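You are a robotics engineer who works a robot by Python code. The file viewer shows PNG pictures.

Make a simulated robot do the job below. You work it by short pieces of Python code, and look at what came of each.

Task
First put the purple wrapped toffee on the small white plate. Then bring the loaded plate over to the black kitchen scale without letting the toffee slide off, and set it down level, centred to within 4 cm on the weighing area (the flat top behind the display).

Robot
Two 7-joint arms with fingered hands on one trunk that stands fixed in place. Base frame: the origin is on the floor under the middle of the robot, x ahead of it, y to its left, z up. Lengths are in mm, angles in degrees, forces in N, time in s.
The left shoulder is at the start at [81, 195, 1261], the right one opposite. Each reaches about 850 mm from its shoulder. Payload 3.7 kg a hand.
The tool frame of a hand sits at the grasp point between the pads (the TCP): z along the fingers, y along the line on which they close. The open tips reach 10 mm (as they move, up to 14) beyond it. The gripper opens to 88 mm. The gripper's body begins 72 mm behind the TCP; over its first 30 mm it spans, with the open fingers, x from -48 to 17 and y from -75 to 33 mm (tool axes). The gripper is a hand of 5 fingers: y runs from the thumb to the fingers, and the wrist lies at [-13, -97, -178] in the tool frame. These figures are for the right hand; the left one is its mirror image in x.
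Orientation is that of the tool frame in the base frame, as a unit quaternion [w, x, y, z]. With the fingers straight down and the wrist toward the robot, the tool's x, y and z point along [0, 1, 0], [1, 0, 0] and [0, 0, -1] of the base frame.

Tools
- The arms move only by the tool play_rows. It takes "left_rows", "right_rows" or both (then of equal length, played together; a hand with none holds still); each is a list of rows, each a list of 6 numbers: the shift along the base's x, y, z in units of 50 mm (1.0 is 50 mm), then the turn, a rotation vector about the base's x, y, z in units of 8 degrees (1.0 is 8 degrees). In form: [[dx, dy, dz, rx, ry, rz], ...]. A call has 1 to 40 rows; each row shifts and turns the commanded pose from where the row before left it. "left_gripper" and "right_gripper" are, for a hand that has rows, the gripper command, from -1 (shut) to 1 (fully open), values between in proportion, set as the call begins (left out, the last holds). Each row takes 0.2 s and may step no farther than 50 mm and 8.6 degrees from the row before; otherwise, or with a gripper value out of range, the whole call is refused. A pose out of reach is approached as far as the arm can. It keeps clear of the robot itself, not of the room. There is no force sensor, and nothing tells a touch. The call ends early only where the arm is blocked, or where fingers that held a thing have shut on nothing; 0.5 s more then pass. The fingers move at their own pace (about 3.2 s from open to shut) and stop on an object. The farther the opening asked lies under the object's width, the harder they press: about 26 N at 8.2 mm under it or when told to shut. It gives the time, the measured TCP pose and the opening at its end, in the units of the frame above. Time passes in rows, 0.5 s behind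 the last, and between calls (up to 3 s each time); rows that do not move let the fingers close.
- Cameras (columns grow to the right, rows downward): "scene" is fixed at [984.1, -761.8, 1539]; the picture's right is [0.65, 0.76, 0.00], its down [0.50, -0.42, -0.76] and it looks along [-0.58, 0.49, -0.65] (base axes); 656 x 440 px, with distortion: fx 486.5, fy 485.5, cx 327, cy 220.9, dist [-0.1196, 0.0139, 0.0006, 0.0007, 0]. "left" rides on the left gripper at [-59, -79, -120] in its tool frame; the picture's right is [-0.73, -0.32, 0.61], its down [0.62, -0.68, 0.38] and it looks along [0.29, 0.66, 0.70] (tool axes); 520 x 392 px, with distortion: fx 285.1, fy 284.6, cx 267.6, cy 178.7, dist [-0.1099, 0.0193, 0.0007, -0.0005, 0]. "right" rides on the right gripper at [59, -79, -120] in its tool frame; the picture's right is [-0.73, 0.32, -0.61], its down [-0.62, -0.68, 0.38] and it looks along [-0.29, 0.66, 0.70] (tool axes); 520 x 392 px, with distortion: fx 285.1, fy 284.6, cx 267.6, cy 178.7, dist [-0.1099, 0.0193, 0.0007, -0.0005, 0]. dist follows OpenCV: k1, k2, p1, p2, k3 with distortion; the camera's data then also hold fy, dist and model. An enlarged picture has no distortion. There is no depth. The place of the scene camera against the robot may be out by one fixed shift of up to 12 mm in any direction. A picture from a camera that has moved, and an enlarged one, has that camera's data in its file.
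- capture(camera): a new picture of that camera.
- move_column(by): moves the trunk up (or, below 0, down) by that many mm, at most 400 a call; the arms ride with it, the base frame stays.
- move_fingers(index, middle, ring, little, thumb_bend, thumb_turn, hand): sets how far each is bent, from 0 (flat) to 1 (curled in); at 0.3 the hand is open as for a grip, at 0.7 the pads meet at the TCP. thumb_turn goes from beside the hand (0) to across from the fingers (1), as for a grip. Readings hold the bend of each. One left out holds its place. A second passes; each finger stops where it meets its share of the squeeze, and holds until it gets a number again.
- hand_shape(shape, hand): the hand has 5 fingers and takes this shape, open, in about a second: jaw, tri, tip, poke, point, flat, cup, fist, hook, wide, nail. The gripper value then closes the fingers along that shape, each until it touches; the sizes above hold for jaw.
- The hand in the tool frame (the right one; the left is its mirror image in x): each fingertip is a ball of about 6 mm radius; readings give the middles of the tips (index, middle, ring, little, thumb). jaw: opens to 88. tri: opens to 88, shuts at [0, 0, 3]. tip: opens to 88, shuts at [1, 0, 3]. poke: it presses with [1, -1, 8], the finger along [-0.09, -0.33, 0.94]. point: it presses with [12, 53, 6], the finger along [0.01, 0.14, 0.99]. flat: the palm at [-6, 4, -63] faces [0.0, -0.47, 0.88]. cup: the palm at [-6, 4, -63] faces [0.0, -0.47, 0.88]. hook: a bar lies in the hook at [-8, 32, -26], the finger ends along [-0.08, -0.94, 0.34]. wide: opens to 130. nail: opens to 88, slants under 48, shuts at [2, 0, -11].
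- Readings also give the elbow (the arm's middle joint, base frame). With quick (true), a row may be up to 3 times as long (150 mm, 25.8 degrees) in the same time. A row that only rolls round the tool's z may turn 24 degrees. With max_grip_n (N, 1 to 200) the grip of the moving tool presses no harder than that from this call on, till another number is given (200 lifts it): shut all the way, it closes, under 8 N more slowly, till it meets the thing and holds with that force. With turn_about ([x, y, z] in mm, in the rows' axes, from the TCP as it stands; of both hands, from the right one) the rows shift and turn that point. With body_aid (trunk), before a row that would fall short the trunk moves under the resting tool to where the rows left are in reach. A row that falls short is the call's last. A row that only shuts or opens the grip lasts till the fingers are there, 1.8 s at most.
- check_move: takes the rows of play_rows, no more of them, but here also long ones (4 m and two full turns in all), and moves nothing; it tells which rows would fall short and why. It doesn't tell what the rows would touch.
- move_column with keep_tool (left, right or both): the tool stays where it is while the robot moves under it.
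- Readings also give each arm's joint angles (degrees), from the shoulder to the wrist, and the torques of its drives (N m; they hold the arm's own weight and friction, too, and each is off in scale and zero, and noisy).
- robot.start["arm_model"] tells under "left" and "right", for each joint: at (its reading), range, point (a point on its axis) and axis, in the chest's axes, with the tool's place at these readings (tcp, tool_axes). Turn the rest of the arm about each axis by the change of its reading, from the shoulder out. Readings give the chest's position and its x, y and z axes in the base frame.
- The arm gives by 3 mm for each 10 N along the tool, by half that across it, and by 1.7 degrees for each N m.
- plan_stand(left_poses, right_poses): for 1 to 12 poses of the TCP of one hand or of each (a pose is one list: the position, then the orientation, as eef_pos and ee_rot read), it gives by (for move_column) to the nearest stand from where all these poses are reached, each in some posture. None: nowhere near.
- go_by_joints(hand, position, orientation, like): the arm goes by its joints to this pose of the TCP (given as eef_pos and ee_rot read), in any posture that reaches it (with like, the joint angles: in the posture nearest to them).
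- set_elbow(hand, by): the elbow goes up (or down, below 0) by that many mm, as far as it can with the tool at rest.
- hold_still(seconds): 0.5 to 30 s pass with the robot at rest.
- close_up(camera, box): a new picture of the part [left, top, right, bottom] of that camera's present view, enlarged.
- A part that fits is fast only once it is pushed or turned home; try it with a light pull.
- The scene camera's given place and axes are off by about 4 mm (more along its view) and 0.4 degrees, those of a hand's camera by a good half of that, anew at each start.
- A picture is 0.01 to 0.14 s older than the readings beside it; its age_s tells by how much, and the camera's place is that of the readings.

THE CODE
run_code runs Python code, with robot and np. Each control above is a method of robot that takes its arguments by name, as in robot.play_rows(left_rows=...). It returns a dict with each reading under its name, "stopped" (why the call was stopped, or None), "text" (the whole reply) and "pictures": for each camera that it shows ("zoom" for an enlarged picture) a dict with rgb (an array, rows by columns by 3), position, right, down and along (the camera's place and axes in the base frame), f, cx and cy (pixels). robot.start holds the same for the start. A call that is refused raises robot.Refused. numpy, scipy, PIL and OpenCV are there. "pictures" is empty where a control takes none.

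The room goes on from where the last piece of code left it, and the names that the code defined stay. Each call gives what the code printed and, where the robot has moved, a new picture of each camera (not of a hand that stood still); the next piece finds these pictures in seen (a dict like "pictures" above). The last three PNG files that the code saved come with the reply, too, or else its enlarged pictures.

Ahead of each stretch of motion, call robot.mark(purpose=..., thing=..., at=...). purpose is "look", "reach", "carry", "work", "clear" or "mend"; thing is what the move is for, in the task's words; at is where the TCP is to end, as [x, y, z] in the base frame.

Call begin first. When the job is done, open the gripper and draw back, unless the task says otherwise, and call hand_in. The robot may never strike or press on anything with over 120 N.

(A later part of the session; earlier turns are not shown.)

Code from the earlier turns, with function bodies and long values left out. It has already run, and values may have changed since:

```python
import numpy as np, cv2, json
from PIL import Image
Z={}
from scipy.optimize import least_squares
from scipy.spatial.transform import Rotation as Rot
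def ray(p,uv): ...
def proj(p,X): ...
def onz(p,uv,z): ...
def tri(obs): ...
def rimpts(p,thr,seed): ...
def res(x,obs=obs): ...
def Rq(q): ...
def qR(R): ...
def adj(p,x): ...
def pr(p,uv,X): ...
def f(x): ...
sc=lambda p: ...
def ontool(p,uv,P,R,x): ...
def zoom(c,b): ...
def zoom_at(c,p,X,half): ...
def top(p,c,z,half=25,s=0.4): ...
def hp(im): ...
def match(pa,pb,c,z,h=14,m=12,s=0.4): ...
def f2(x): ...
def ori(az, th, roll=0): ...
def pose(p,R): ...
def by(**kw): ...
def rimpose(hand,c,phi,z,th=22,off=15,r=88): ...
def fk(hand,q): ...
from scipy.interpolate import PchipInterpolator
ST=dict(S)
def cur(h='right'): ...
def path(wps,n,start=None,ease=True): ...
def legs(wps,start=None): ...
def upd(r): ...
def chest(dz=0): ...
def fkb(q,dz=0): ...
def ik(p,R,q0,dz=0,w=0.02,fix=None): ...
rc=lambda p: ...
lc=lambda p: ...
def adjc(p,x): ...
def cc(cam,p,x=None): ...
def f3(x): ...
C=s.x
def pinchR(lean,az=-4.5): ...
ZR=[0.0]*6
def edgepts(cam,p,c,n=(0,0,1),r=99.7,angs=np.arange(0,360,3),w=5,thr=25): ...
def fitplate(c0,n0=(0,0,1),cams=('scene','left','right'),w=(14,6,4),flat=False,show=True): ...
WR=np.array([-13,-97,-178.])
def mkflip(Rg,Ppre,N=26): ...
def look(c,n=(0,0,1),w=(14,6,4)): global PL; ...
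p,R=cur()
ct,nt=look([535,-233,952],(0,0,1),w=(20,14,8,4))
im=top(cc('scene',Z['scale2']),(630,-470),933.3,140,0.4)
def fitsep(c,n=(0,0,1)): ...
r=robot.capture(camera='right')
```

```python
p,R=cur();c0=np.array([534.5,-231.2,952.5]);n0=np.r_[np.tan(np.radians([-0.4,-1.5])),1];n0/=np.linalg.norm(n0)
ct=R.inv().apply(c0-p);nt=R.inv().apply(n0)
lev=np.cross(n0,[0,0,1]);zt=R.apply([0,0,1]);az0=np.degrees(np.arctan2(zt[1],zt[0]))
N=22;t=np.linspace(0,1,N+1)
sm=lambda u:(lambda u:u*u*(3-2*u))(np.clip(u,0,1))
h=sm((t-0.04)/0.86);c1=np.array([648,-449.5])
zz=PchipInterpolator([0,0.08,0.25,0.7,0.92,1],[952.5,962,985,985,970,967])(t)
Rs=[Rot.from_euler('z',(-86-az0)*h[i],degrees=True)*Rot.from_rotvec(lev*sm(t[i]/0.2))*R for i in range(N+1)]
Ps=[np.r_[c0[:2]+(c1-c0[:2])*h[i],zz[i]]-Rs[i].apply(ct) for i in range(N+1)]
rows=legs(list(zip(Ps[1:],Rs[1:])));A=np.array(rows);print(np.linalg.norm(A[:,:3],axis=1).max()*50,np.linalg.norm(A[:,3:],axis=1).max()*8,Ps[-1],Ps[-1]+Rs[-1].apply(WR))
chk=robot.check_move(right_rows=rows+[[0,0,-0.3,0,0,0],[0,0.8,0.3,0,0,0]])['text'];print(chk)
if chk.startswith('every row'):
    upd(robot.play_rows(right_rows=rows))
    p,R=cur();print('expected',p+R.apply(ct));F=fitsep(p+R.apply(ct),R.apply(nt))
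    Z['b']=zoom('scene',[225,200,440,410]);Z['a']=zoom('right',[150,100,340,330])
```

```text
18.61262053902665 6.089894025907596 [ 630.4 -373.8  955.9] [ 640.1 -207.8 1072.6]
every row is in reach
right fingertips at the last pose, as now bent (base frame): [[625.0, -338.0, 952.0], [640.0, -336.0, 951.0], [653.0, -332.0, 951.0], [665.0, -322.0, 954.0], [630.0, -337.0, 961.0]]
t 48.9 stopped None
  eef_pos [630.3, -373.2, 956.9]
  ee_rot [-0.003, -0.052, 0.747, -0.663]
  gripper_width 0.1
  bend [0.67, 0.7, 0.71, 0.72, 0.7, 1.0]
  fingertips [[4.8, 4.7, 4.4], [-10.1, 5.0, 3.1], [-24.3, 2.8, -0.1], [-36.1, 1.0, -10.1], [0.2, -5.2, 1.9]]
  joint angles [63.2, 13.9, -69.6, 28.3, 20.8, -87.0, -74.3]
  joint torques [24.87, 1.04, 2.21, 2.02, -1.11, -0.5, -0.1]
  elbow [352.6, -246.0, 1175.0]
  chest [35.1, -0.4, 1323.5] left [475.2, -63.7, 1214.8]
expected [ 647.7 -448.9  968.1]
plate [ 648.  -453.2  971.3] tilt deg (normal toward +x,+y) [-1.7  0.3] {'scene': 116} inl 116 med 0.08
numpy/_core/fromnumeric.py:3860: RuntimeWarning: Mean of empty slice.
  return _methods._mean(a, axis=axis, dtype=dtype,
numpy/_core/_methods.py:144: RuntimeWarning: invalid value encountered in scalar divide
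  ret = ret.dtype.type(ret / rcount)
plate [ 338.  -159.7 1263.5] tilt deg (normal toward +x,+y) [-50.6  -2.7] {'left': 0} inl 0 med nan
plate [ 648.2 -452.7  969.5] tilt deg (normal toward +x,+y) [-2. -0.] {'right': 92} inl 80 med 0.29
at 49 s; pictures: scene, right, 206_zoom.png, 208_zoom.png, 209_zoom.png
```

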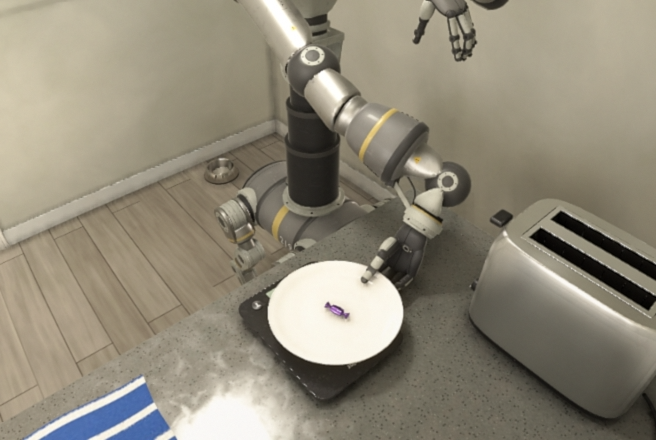

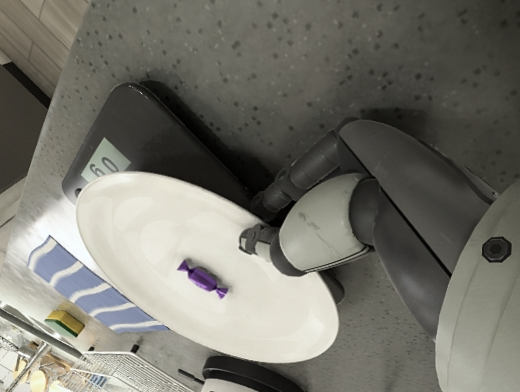

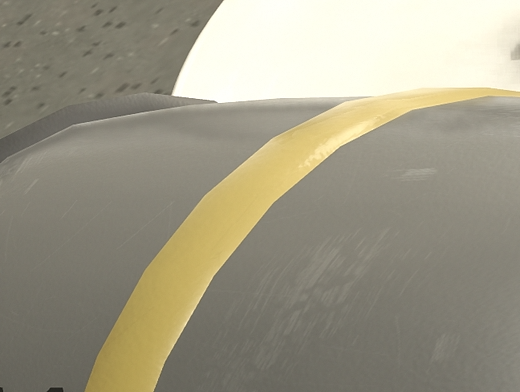

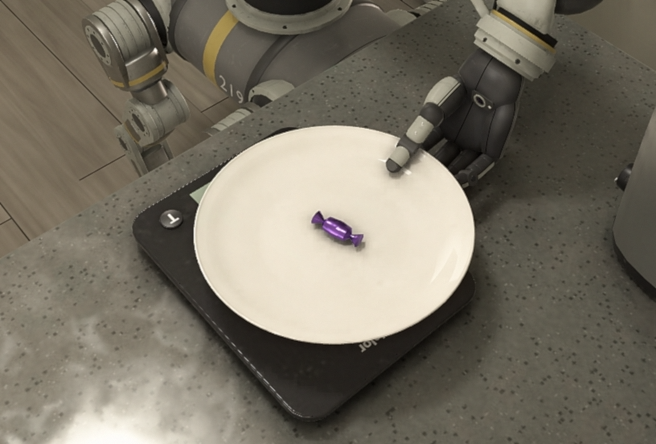

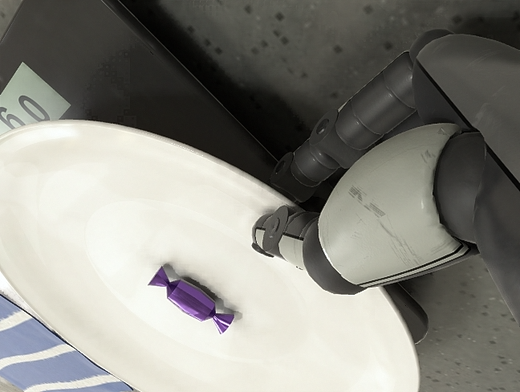

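```python
fr=np.array([2.5,4,3.5,2.5,1.5])/14
rows=[[0,0,float(-14*a/50),float(1.5*a/8),float(1.6*a/8),0] for a in fr]
print(robot.check_move(right_rows=rows)['text'])
upd(robot.play_rows(right_rows=rows))
PL,ps=fitplate([648,-453,954],cams=('scene',),show=False,w=(16,8,4))
p,R=cur();print(p+R.apply(np.array(ST['right_fingertips'])))
Z['b']=zoom('scene',[225,200,440,410]);Z['a']=zoom('right',[50,70,200,220]);Z['c']=zoom('right',[200,90,380,300])
```

```text
every row is in reach
right fingertips at the last pose, as now bent (base frame): [[625.0, -378.0, 938.0], [640.0, -376.0, 936.0], [654.0, -372.0, 937.0], [665.0, -361.0, 939.0], [631.0, -377.0, 947.0]]
t 50.2 stopped None
  eef_pos [630.9, -373.6, 945.2]
  ee_rot [-0.011, -0.062, 0.755, -0.653]
  gripper_width 0.1
  bend [0.69, 0.71, 0.71, 0.72, 0.69, 1.0]
  fingertips [[5.6, 4.8, 3.2], [-9.8, 4.5, 3.8], [-23.0, 1.5, -0.1], [-36.1, 1.0, -10.1], [0.2, -7.1, 2.3]]
  joint angles [64.8, 8.1, -68.8, 14.9, 21.6, -80.6, -78.2]
  joint torques [18.01, 0.51, 1.5, 1.79, -0.09, 0.15, -0.06]
  elbow [357.8, -215.8, 1187.7]
  chest [33.6, -0.0, 1323.5] left [474.4, -63.7, 1215.1]
plate [ 649.3 -453.7  960. ] tilt deg (normal toward +x,+y) [ 0.7 -0.5] {'scene': 117} inl 116 med 0.1
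[[ 625.  -376.5  940.6]
 [ 640.4 -375.9  939.3]
 [ 653.5 -371.5  941.5]
 [ 666.  -360.6  942.2]
 [ 631.6 -376.9  951.9]]
at 50 s; pictures: scene, right, 215_zoom.png, 216_zoom.png, 217_zoom.png
```

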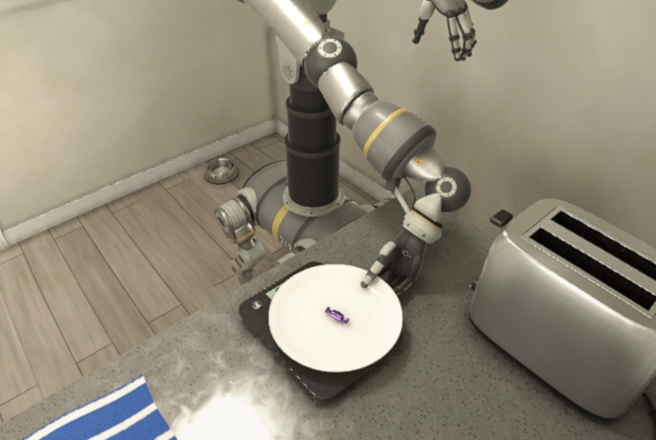

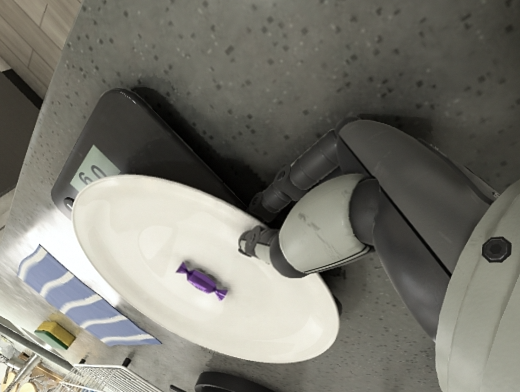

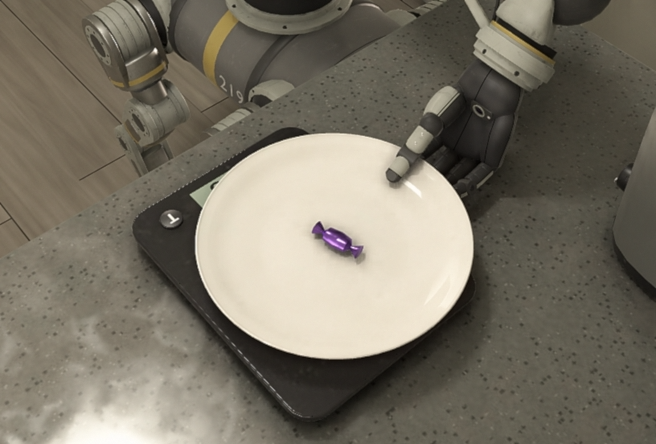

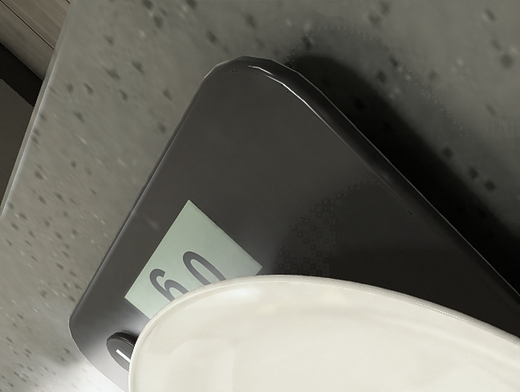

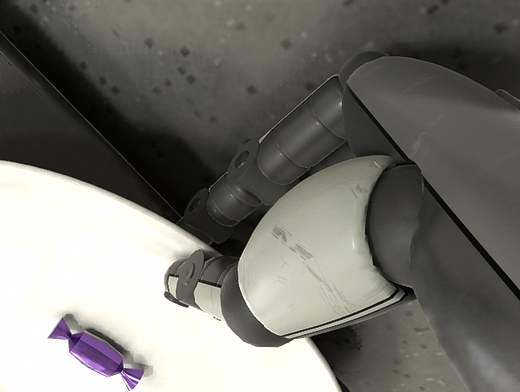

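```python
def fitone(cam,p,c,w=(16,8,4)):
    x=np.r_[c,0,0].astype(float);q=cc(cam,p)
    for ww in w:
        E=edgepts(cam,p,x[:3],[x[3],x[4],1],w=ww,thr=18)
        def e(x):
            n=np.array([x[3],x[4],1]);v=ray(q,E);t=((x[:3]-q['position'])@n)/(v@n);return np.linalg.norm(q['position']+v*t[:,None]-x[:3],axis=1)-99.7
        x=least_squares(e,x,loss='cauchy',f_scale=0.6,x_scale=[1,1,1,.01,.01]).x
    return x[:3],np.degrees(x[3:])
print('scene-only, plate on counter at start',fitone('scene',Z['plate'],C[18:21]))
Pr=robot.capture(camera='right')['pictures']['right']
print('right-only now',fitone('right',Pr,[649,-453,958]))
print('scene-only now',fitone('scene',Z['b'],[649,-453,958]))
print('display corners',tri([(cc('scene',Z['scale']),(255,70)),(cc('right',Z['a']),(189,200))]),tri([(cc('scene',Z['scale']),(175,118)),(cc('right',Z['a']),(124,297))]))
print('toffee',tri([(cc('scene',Z['b']),(337,240)),(cc('right',Pr),(202,282))]))
# counter height by speckles near the hand
Ps_=robot.capture(camera='scene')['pictures']['scene']
for c in [(540,-350),(530,-310),(560,-280),(500,-370)]:
    a_=zoom_at('scene',cc('scene',Ps_),[*c,915],36);b_=zoom_at('right',cc('right',Pr),[*c,915],60)
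    mx,d,ua,ub=match(cc('scene',a_),cc('right',b_),c,915);print(c,round(mx,2),d,tri([(cc('scene',a_),ua),(cc('right',b_),ub)]))
# torque change per newton of upward force at candidate points
q=np.array(ST['right_joint angles']);p,R=cur()
for n,X in dict(plate=[-10,0,78],near=[-5,0,28],tips=[-5,11,3],knuckle=[-10,33,-72],little=[-40,30,-75]).items():
    J=[]
    for i in range(7):
        d=np.zeros(7);d[i]=0.1;a,B,_=fkb(q+d);a0,B0,_=fkb(q);J.append(((a+B.apply(X))-(a0+B0.apply(X)))[2]/np.radians(0.1))
    print(n,-np.array(J)/100,'Nm per 10 N')
Image.fromarray(zoom('scene',[365,225,445,305])['rgb']).save('a.png')
Image.fromarray(zoom('right',[290,80,420,180])['rgb']).save('b.png')
Image.fromarray(robot.capture(camera='left')['pictures']['left']['rgb']).save('c.png')
```

```text
scene-only, plate on counter at start (array([ 607.6, -228.7,  933. ]), array([ 0.5, -0.4]))
right-only now (array([ 648.4, -453.4,  958.3]), array([ 0.7, -0.8]))
scene-only now (array([ 649.3, -454. ,  960.6]), array([ 0.7, -0.5]))
display corners (array([ 532.3, -440.6,  934.7]), [0.4, 0.4]) (array([ 532. , -500.6,  934.4]), [0.4, 0.4])
toffee (array([ 649.1, -450. ,  949.7]), [0.2, 0.2])
(540, -350) 0.17 [11.2 -7.6] (array([ 549.5, -354.7,  922.6]), [3.4, 3.4])
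(530, -310) 0.13 [ 2.  -2.4] (array([ 532.4, -311.8,  917.4]), [0.4, 0.4])
(560, -280) 0.14 [ 9.6 10. ] (array([ 564.3, -274.5,  913.3]), [6.9, 6.9])
(500, -370) 0.73 [ 1.2 -1.6] (array([ 501.5, -370.9,  916.2]), [0.3, 0.3])
plate [-5.9 -1.1  1.4 -0.2  2.2  0.8 -0.1] Nm per 10 N
near [-5.8 -0.9  1.  -0.3  1.8  0.7  0. ] Nm per 10 N
tips [-5.8 -0.8  0.8 -0.4  1.5  0.6  0. ] Nm per 10 N
knuckle [-5.8 -0.5  0.1 -0.7  0.8  0.3  0.1] Nm per 10 N
little [-6.1 -0.4  0.  -0.8  0.8  0.1 -0.2] Nm per 10 N
at 50 s; pictures: a.png, b.png, c.png
```

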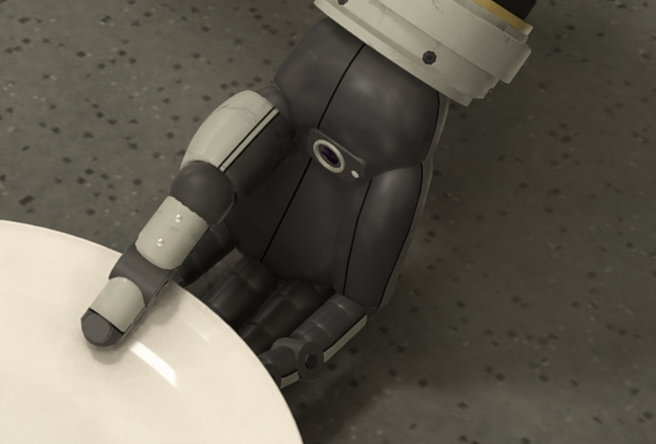

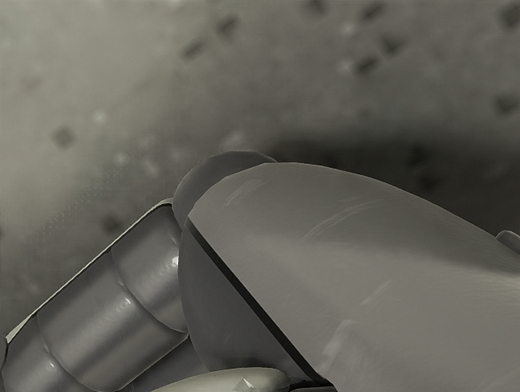

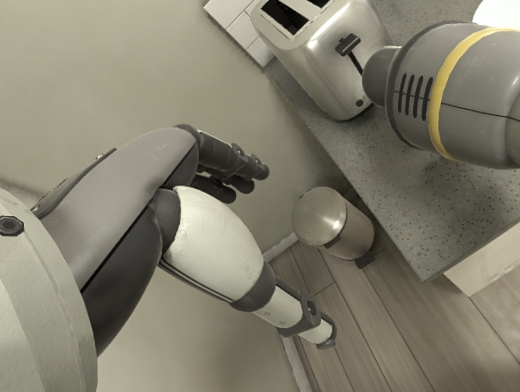

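```python
rows=[[0,0,d/50,a/8,-0.15/8,0] for d,a in [(0.5,0.7),(0.2,0.8),(0.0,0.6)]]
upd(robot.play_rows(right_rows=rows))
def state():
    p,R=cur();print(p+R.apply(np.array(ST['right_fingertips'])),'knuckle',p+R.apply([-10,33,-72]))
    Z['b']=zoom('scene',[225,200,440,410]);Z['a']=zoom('right',[50,70,200,220]);Pr=robot.capture(camera='right')['pictures']['right']
    print('scene',fitone('scene',Z['b'],[649,-453,956]));print('right',fitone('right',Pr,[649,-453,956]))
state()
```

```text
t 51.1 stopped None
  eef_pos [630.1, -375.4, 946.2]
  ee_rot [-0.008, -0.06, 0.767, -0.639]
  gripper_width 0.1
  bend [0.69, 0.71, 0.71, 0.72, 0.69, 1.0]
  fingertips [[5.6, 4.8, 3.2], [-9.8, 4.5, 3.8], [-23.0, 1.5, -0.1], [-36.1, 1.0, -10.1], [0.2, -7.1, 2.3]]
  joint angles [63.6, 12.2, -67.7, 23.3, 22.7, -83.6, -77.3]
  joint torques [20.34, -0.75, 1.86, 1.56, -0.37, -0.23, 0.01]
  elbow [352.8, -239.1, 1183.0]
  chest [33.9, -0.4, 1323.4] left [474.6, -64.0, 1215.0]
[[ 624.3 -378.2  941.4]
 [ 639.6 -377.5  940.2]
 [ 652.8 -373.2  942.7]
 [ 665.2 -362.4  943.9]
 [ 630.8 -378.9  952.7]] knuckle [ 632.  -298.1  926.2]
scene (array([ 649. , -454.9,  957.9]), array([ 0.1, -1.8]))
right (array([ 648.1, -452.4,  955.5]), array([ 0.1, -2.1]))
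at 51 s; pictures: scene, right, 233_zoom.png, 234_zoom.png
```

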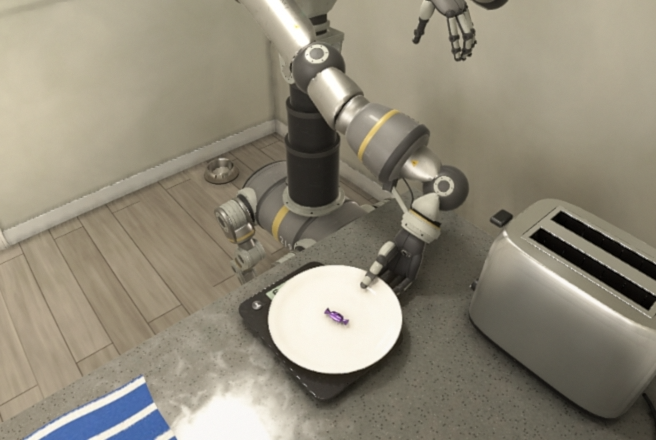

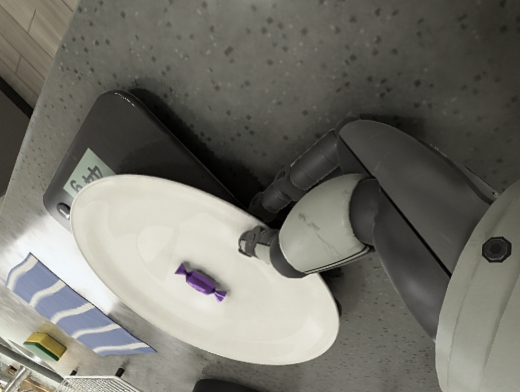

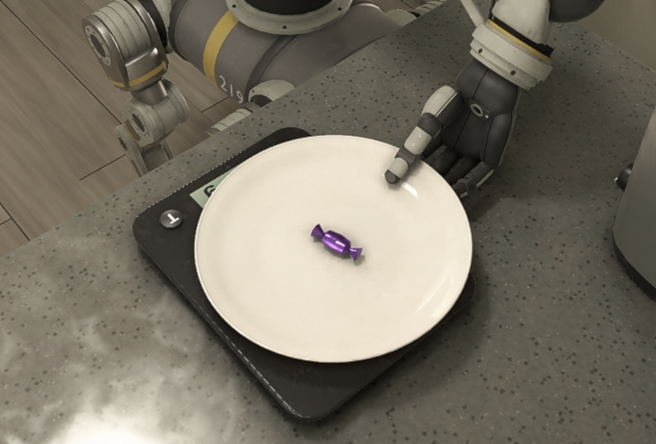

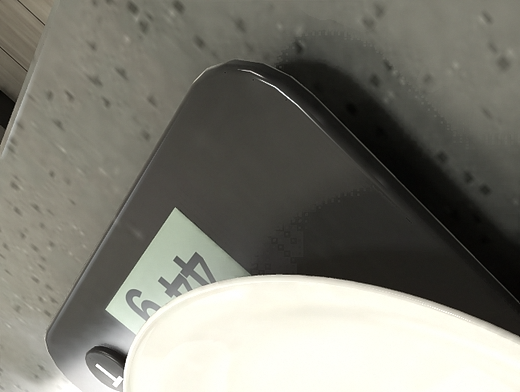

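```python
robot.mark(purpose='clear',thing='small white plate',at=[560,-290,1030])
upd(robot.play_rows(right_rows=[ZR,[0,0.5/50,0,0,0,0],[0,1/50,0,0,0,0],[0,1.5/50,0.5/50,0,0,0]],right_gripper=-0.62))
state()
```

```text
t 53.4 stopped None
  eef_pos [633.2, -376.0, 952.3]
  ee_rot [-0.005, -0.052, 0.767, -0.64]
  gripper_width 15.3
  bend [0.62, 0.63, 0.62, 0.62, 0.63, 1.0]
  fingertips [[5.2, 15.0, 4.3], [-9.9, 13.4, 2.6], [-23.7, 15.3, 1.1], [-35.8, 16.2, -9.8], [-0.2, -15.0, 3.5]]
  joint angles [64.0, 12.8, -67.3, 24.0, 22.5, -84.1, -77.0]
  joint torques [7.22, -6.8, 2.72, 2.54, 2.77, 0.35, -0.04]
  elbow [353.5, -243.8, 1179.7]
  chest [34.8, 0.8, 1323.5] left [473.9, -63.8, 1213.9]
[[ 627.  -378.   937.2]
 [ 642.  -375.5  938. ]
 [ 655.5 -372.7  935.3]
 [ 666.8 -360.9  935.5]
 [ 634.9 -382.1  966.4]] knuckle [ 636.1 -298.8  932.2]
scene (array([ 649.1, -457.4,  957.4]), array([ 0.1, -1.3]))
right (array([ 648. , -456.2,  954.6]), array([ 0.1, -1.5]))
at 53 s; pictures: scene, right, 238_zoom.png, 239_zoom.png
```

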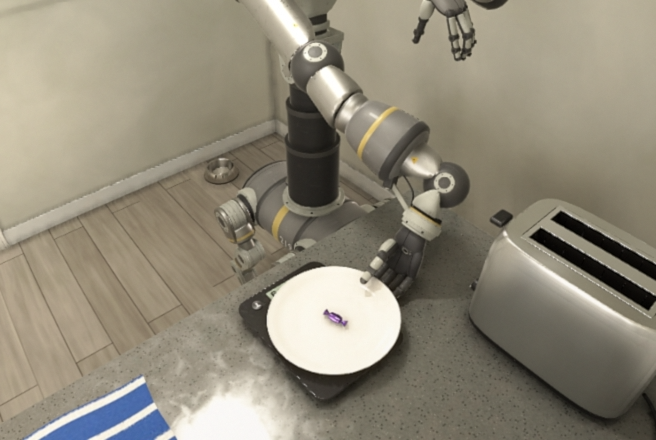

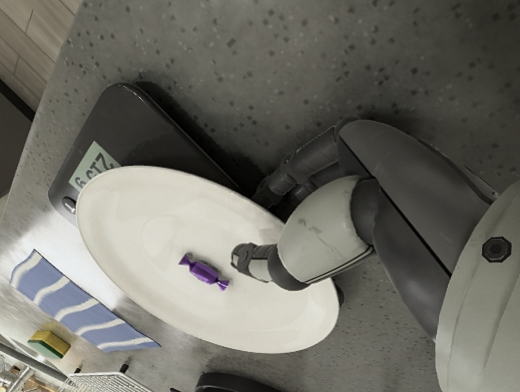

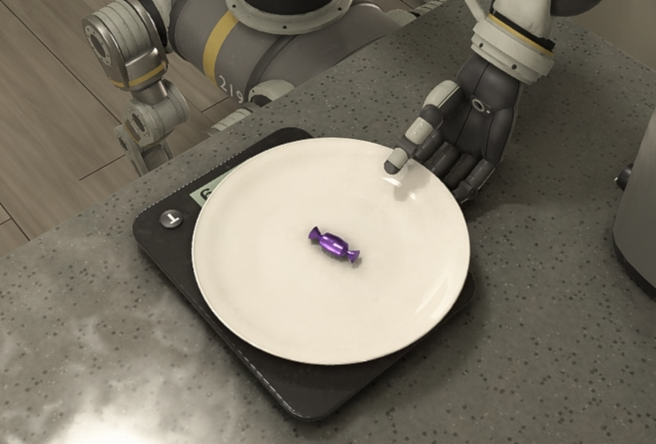

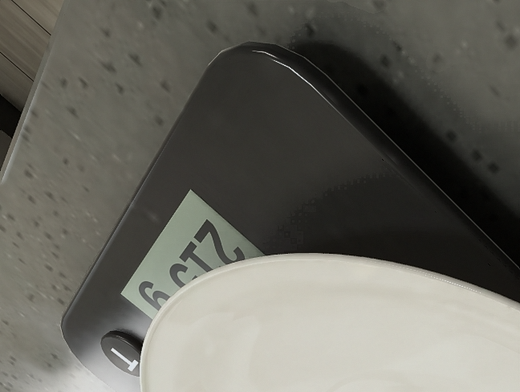

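```python
rows=[[0,y/50,z/50,0,0,0] for y,z in [(0,3.5),(0.5,3),(2,0.3),(4,0.3),(6,1.2),(8,2),(10,2.5),(10,2.5)]]
upd(robot.play_rows(right_rows=rows))
state()
```

```text
t 56.2 stopped None
  eef_pos [631.0, -330.6, 959.5]
  ee_rot [-0.01, -0.06, 0.767, -0.639]
  gripper_width 17.0
  bend [0.63, 0.63, 0.62, 0.62, 0.63, 1.0]
  fingertips [[5.4, 13.9, 2.6], [-9.9, 13.4, 2.6], [-23.7, 15.3, 1.1], [-35.8, 16.2, -9.8], [-0.2, -15.0, 3.5]]
  joint angles [63.4, 11.4, -67.3, 30.3, 22.0, -90.8, -74.1]
  joint torques [22.23, 0.1, 2.58, 2.12, -0.49, -0.15, -0.02]
  elbow [354.2, -232.9, 1181.3]
  chest [35.3, -1.6, 1321.7] left [474.0, -64.2, 1215.7]
[[ 624.3 -331.1  945.9]
 [ 639.6 -330.   945. ]
 [ 653.  -327.1  942.1]
 [ 664.2 -315.3  942.1]
 [ 633.  -336.7  973.5]] knuckle [ 633.1 -253.3  939.5]
scene (array([ 649.8, -456.4,  955.8]), array([-0. ,  0.2]))
right (array([ 649.2, -454.2,  953.9]), array([0.1, 0.1]))
at 56 s; pictures: scene, right, 243_zoom.png, 244_zoom.png
```

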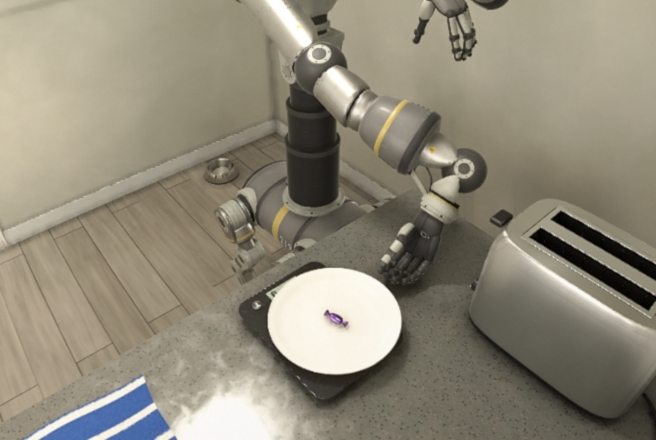

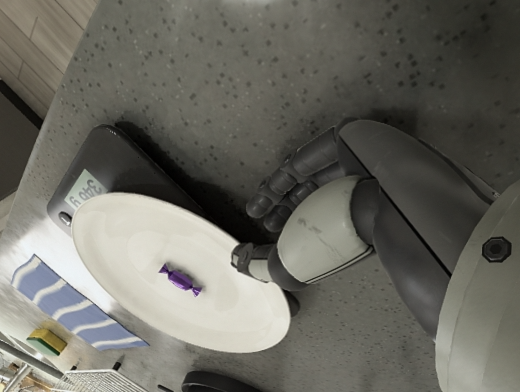

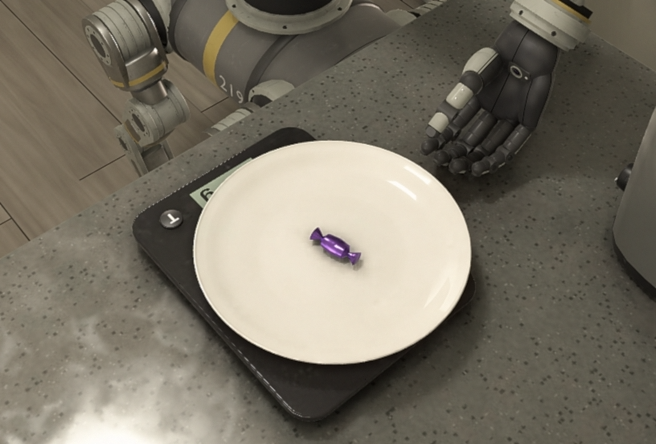

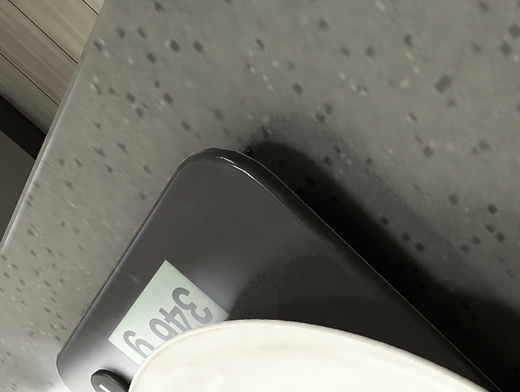

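```python
p,R=cur()
robot.mark(purpose='clear',thing='small white plate',at=[530,-305,1040])
rows=path([([615,-322,995],Rot.from_euler('z',5,degrees=True)*R),([530,-305,1040],Rot.from_euler('z',40,degrees=True)*R)],12)
chk=robot.check_move(right_rows=rows)['text'];print(chk)
if chk.startswith('every row'):
    upd(robot.play_rows(right_rows=rows,right_gripper=1))
Z['b']=zoom('scene',[225,250,420,410]);print('scene',fitone('scene',Z['b'],[649,-455,955]))
Pr=robot.capture(camera='right')['pictures']['right'];print('right',fitone('right',Pr,[649,-455,955],w=(6,4,3)))
Image.fromarray(Z['b']['rgb']).save('a.png')
Image.fromarray(((Z['b']['rgb'].astype(int)+Z['scale']['rgb'])//2).astype(np.uint8)).save('b.png')
```

```text
every row is in reach
right fingertips at the last pose, as now bent (base frame): [[525.0, -310.0, 1026.0], [535.0, -300.0, 1025.0], [543.0, -289.0, 1023.0], [545.0, -272.0, 1021.0], [534.0, -308.0, 1054.0]]
t 58.9 stopped None
  eef_pos [528.9, -304.5, 1040.0]
  ee_rot [0.213, -0.32, 0.699, -0.604]
  gripper_width 87.8
  bend [0.3, 0.3, 0.3, 0.31, 0.3, 0.97]
  fingertips [[5.2, 49.7, 2.2], [-10.3, 50.0, 3.7], [-23.5, 49.7, -0.2], [-36.2, 48.5, -15.5], [-0.4, -50.6, 0.6]]
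  joint angles [54.5, 48.6, -72.4, 111.1, 23.6, -102.1, -81.6]
  joint torques [14.62, 3.77, 5.79, 2.29, -0.41, -0.16, -0.11]
  elbow [253.2, -426.3, 1186.3]
  chest [35.9, -0.1, 1323.0] left [474.1, -64.0, 1215.5]
scene (array([ 649.9, -456.3,  955.8]), array([-0. ,  0.3]))
right (array([ 650. , -453.3,  953.4]), array([ 0. , -0.1]))
at 59 s; pictures: scene, right, a.png, b.png
```

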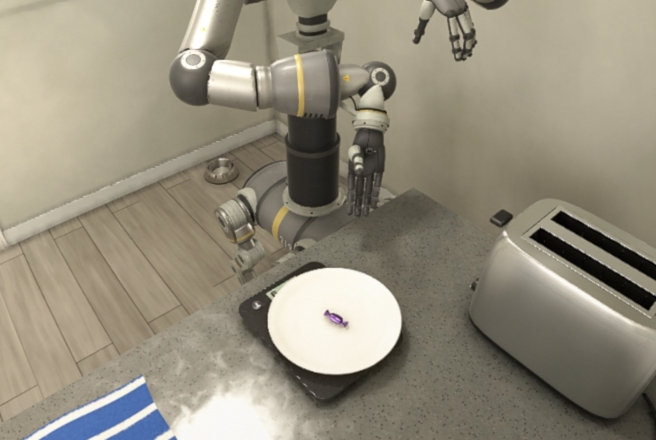

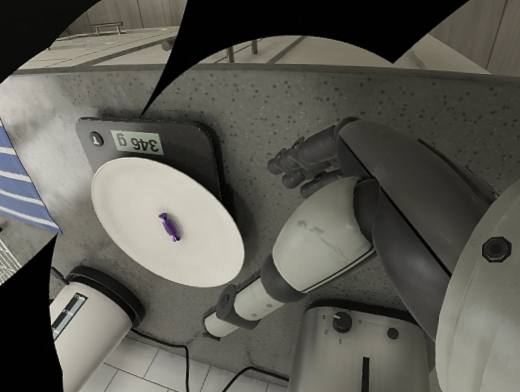

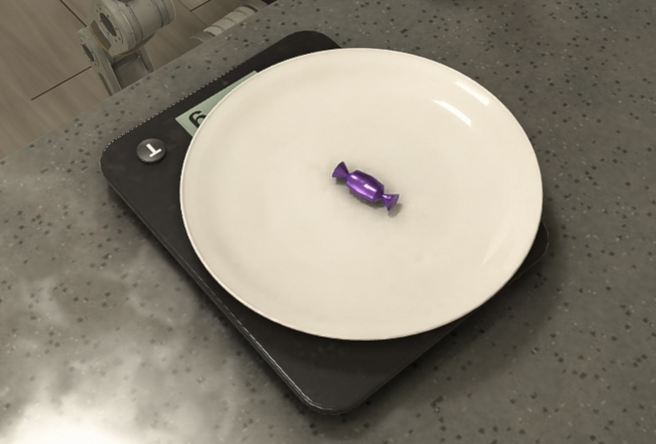

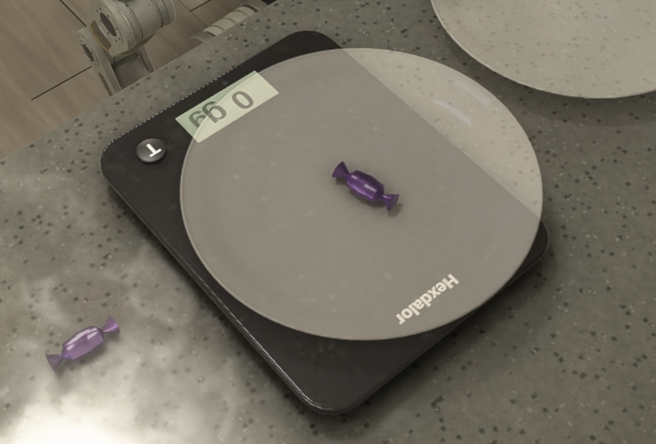

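Request:
hand_in()

```text
Handed in.
```

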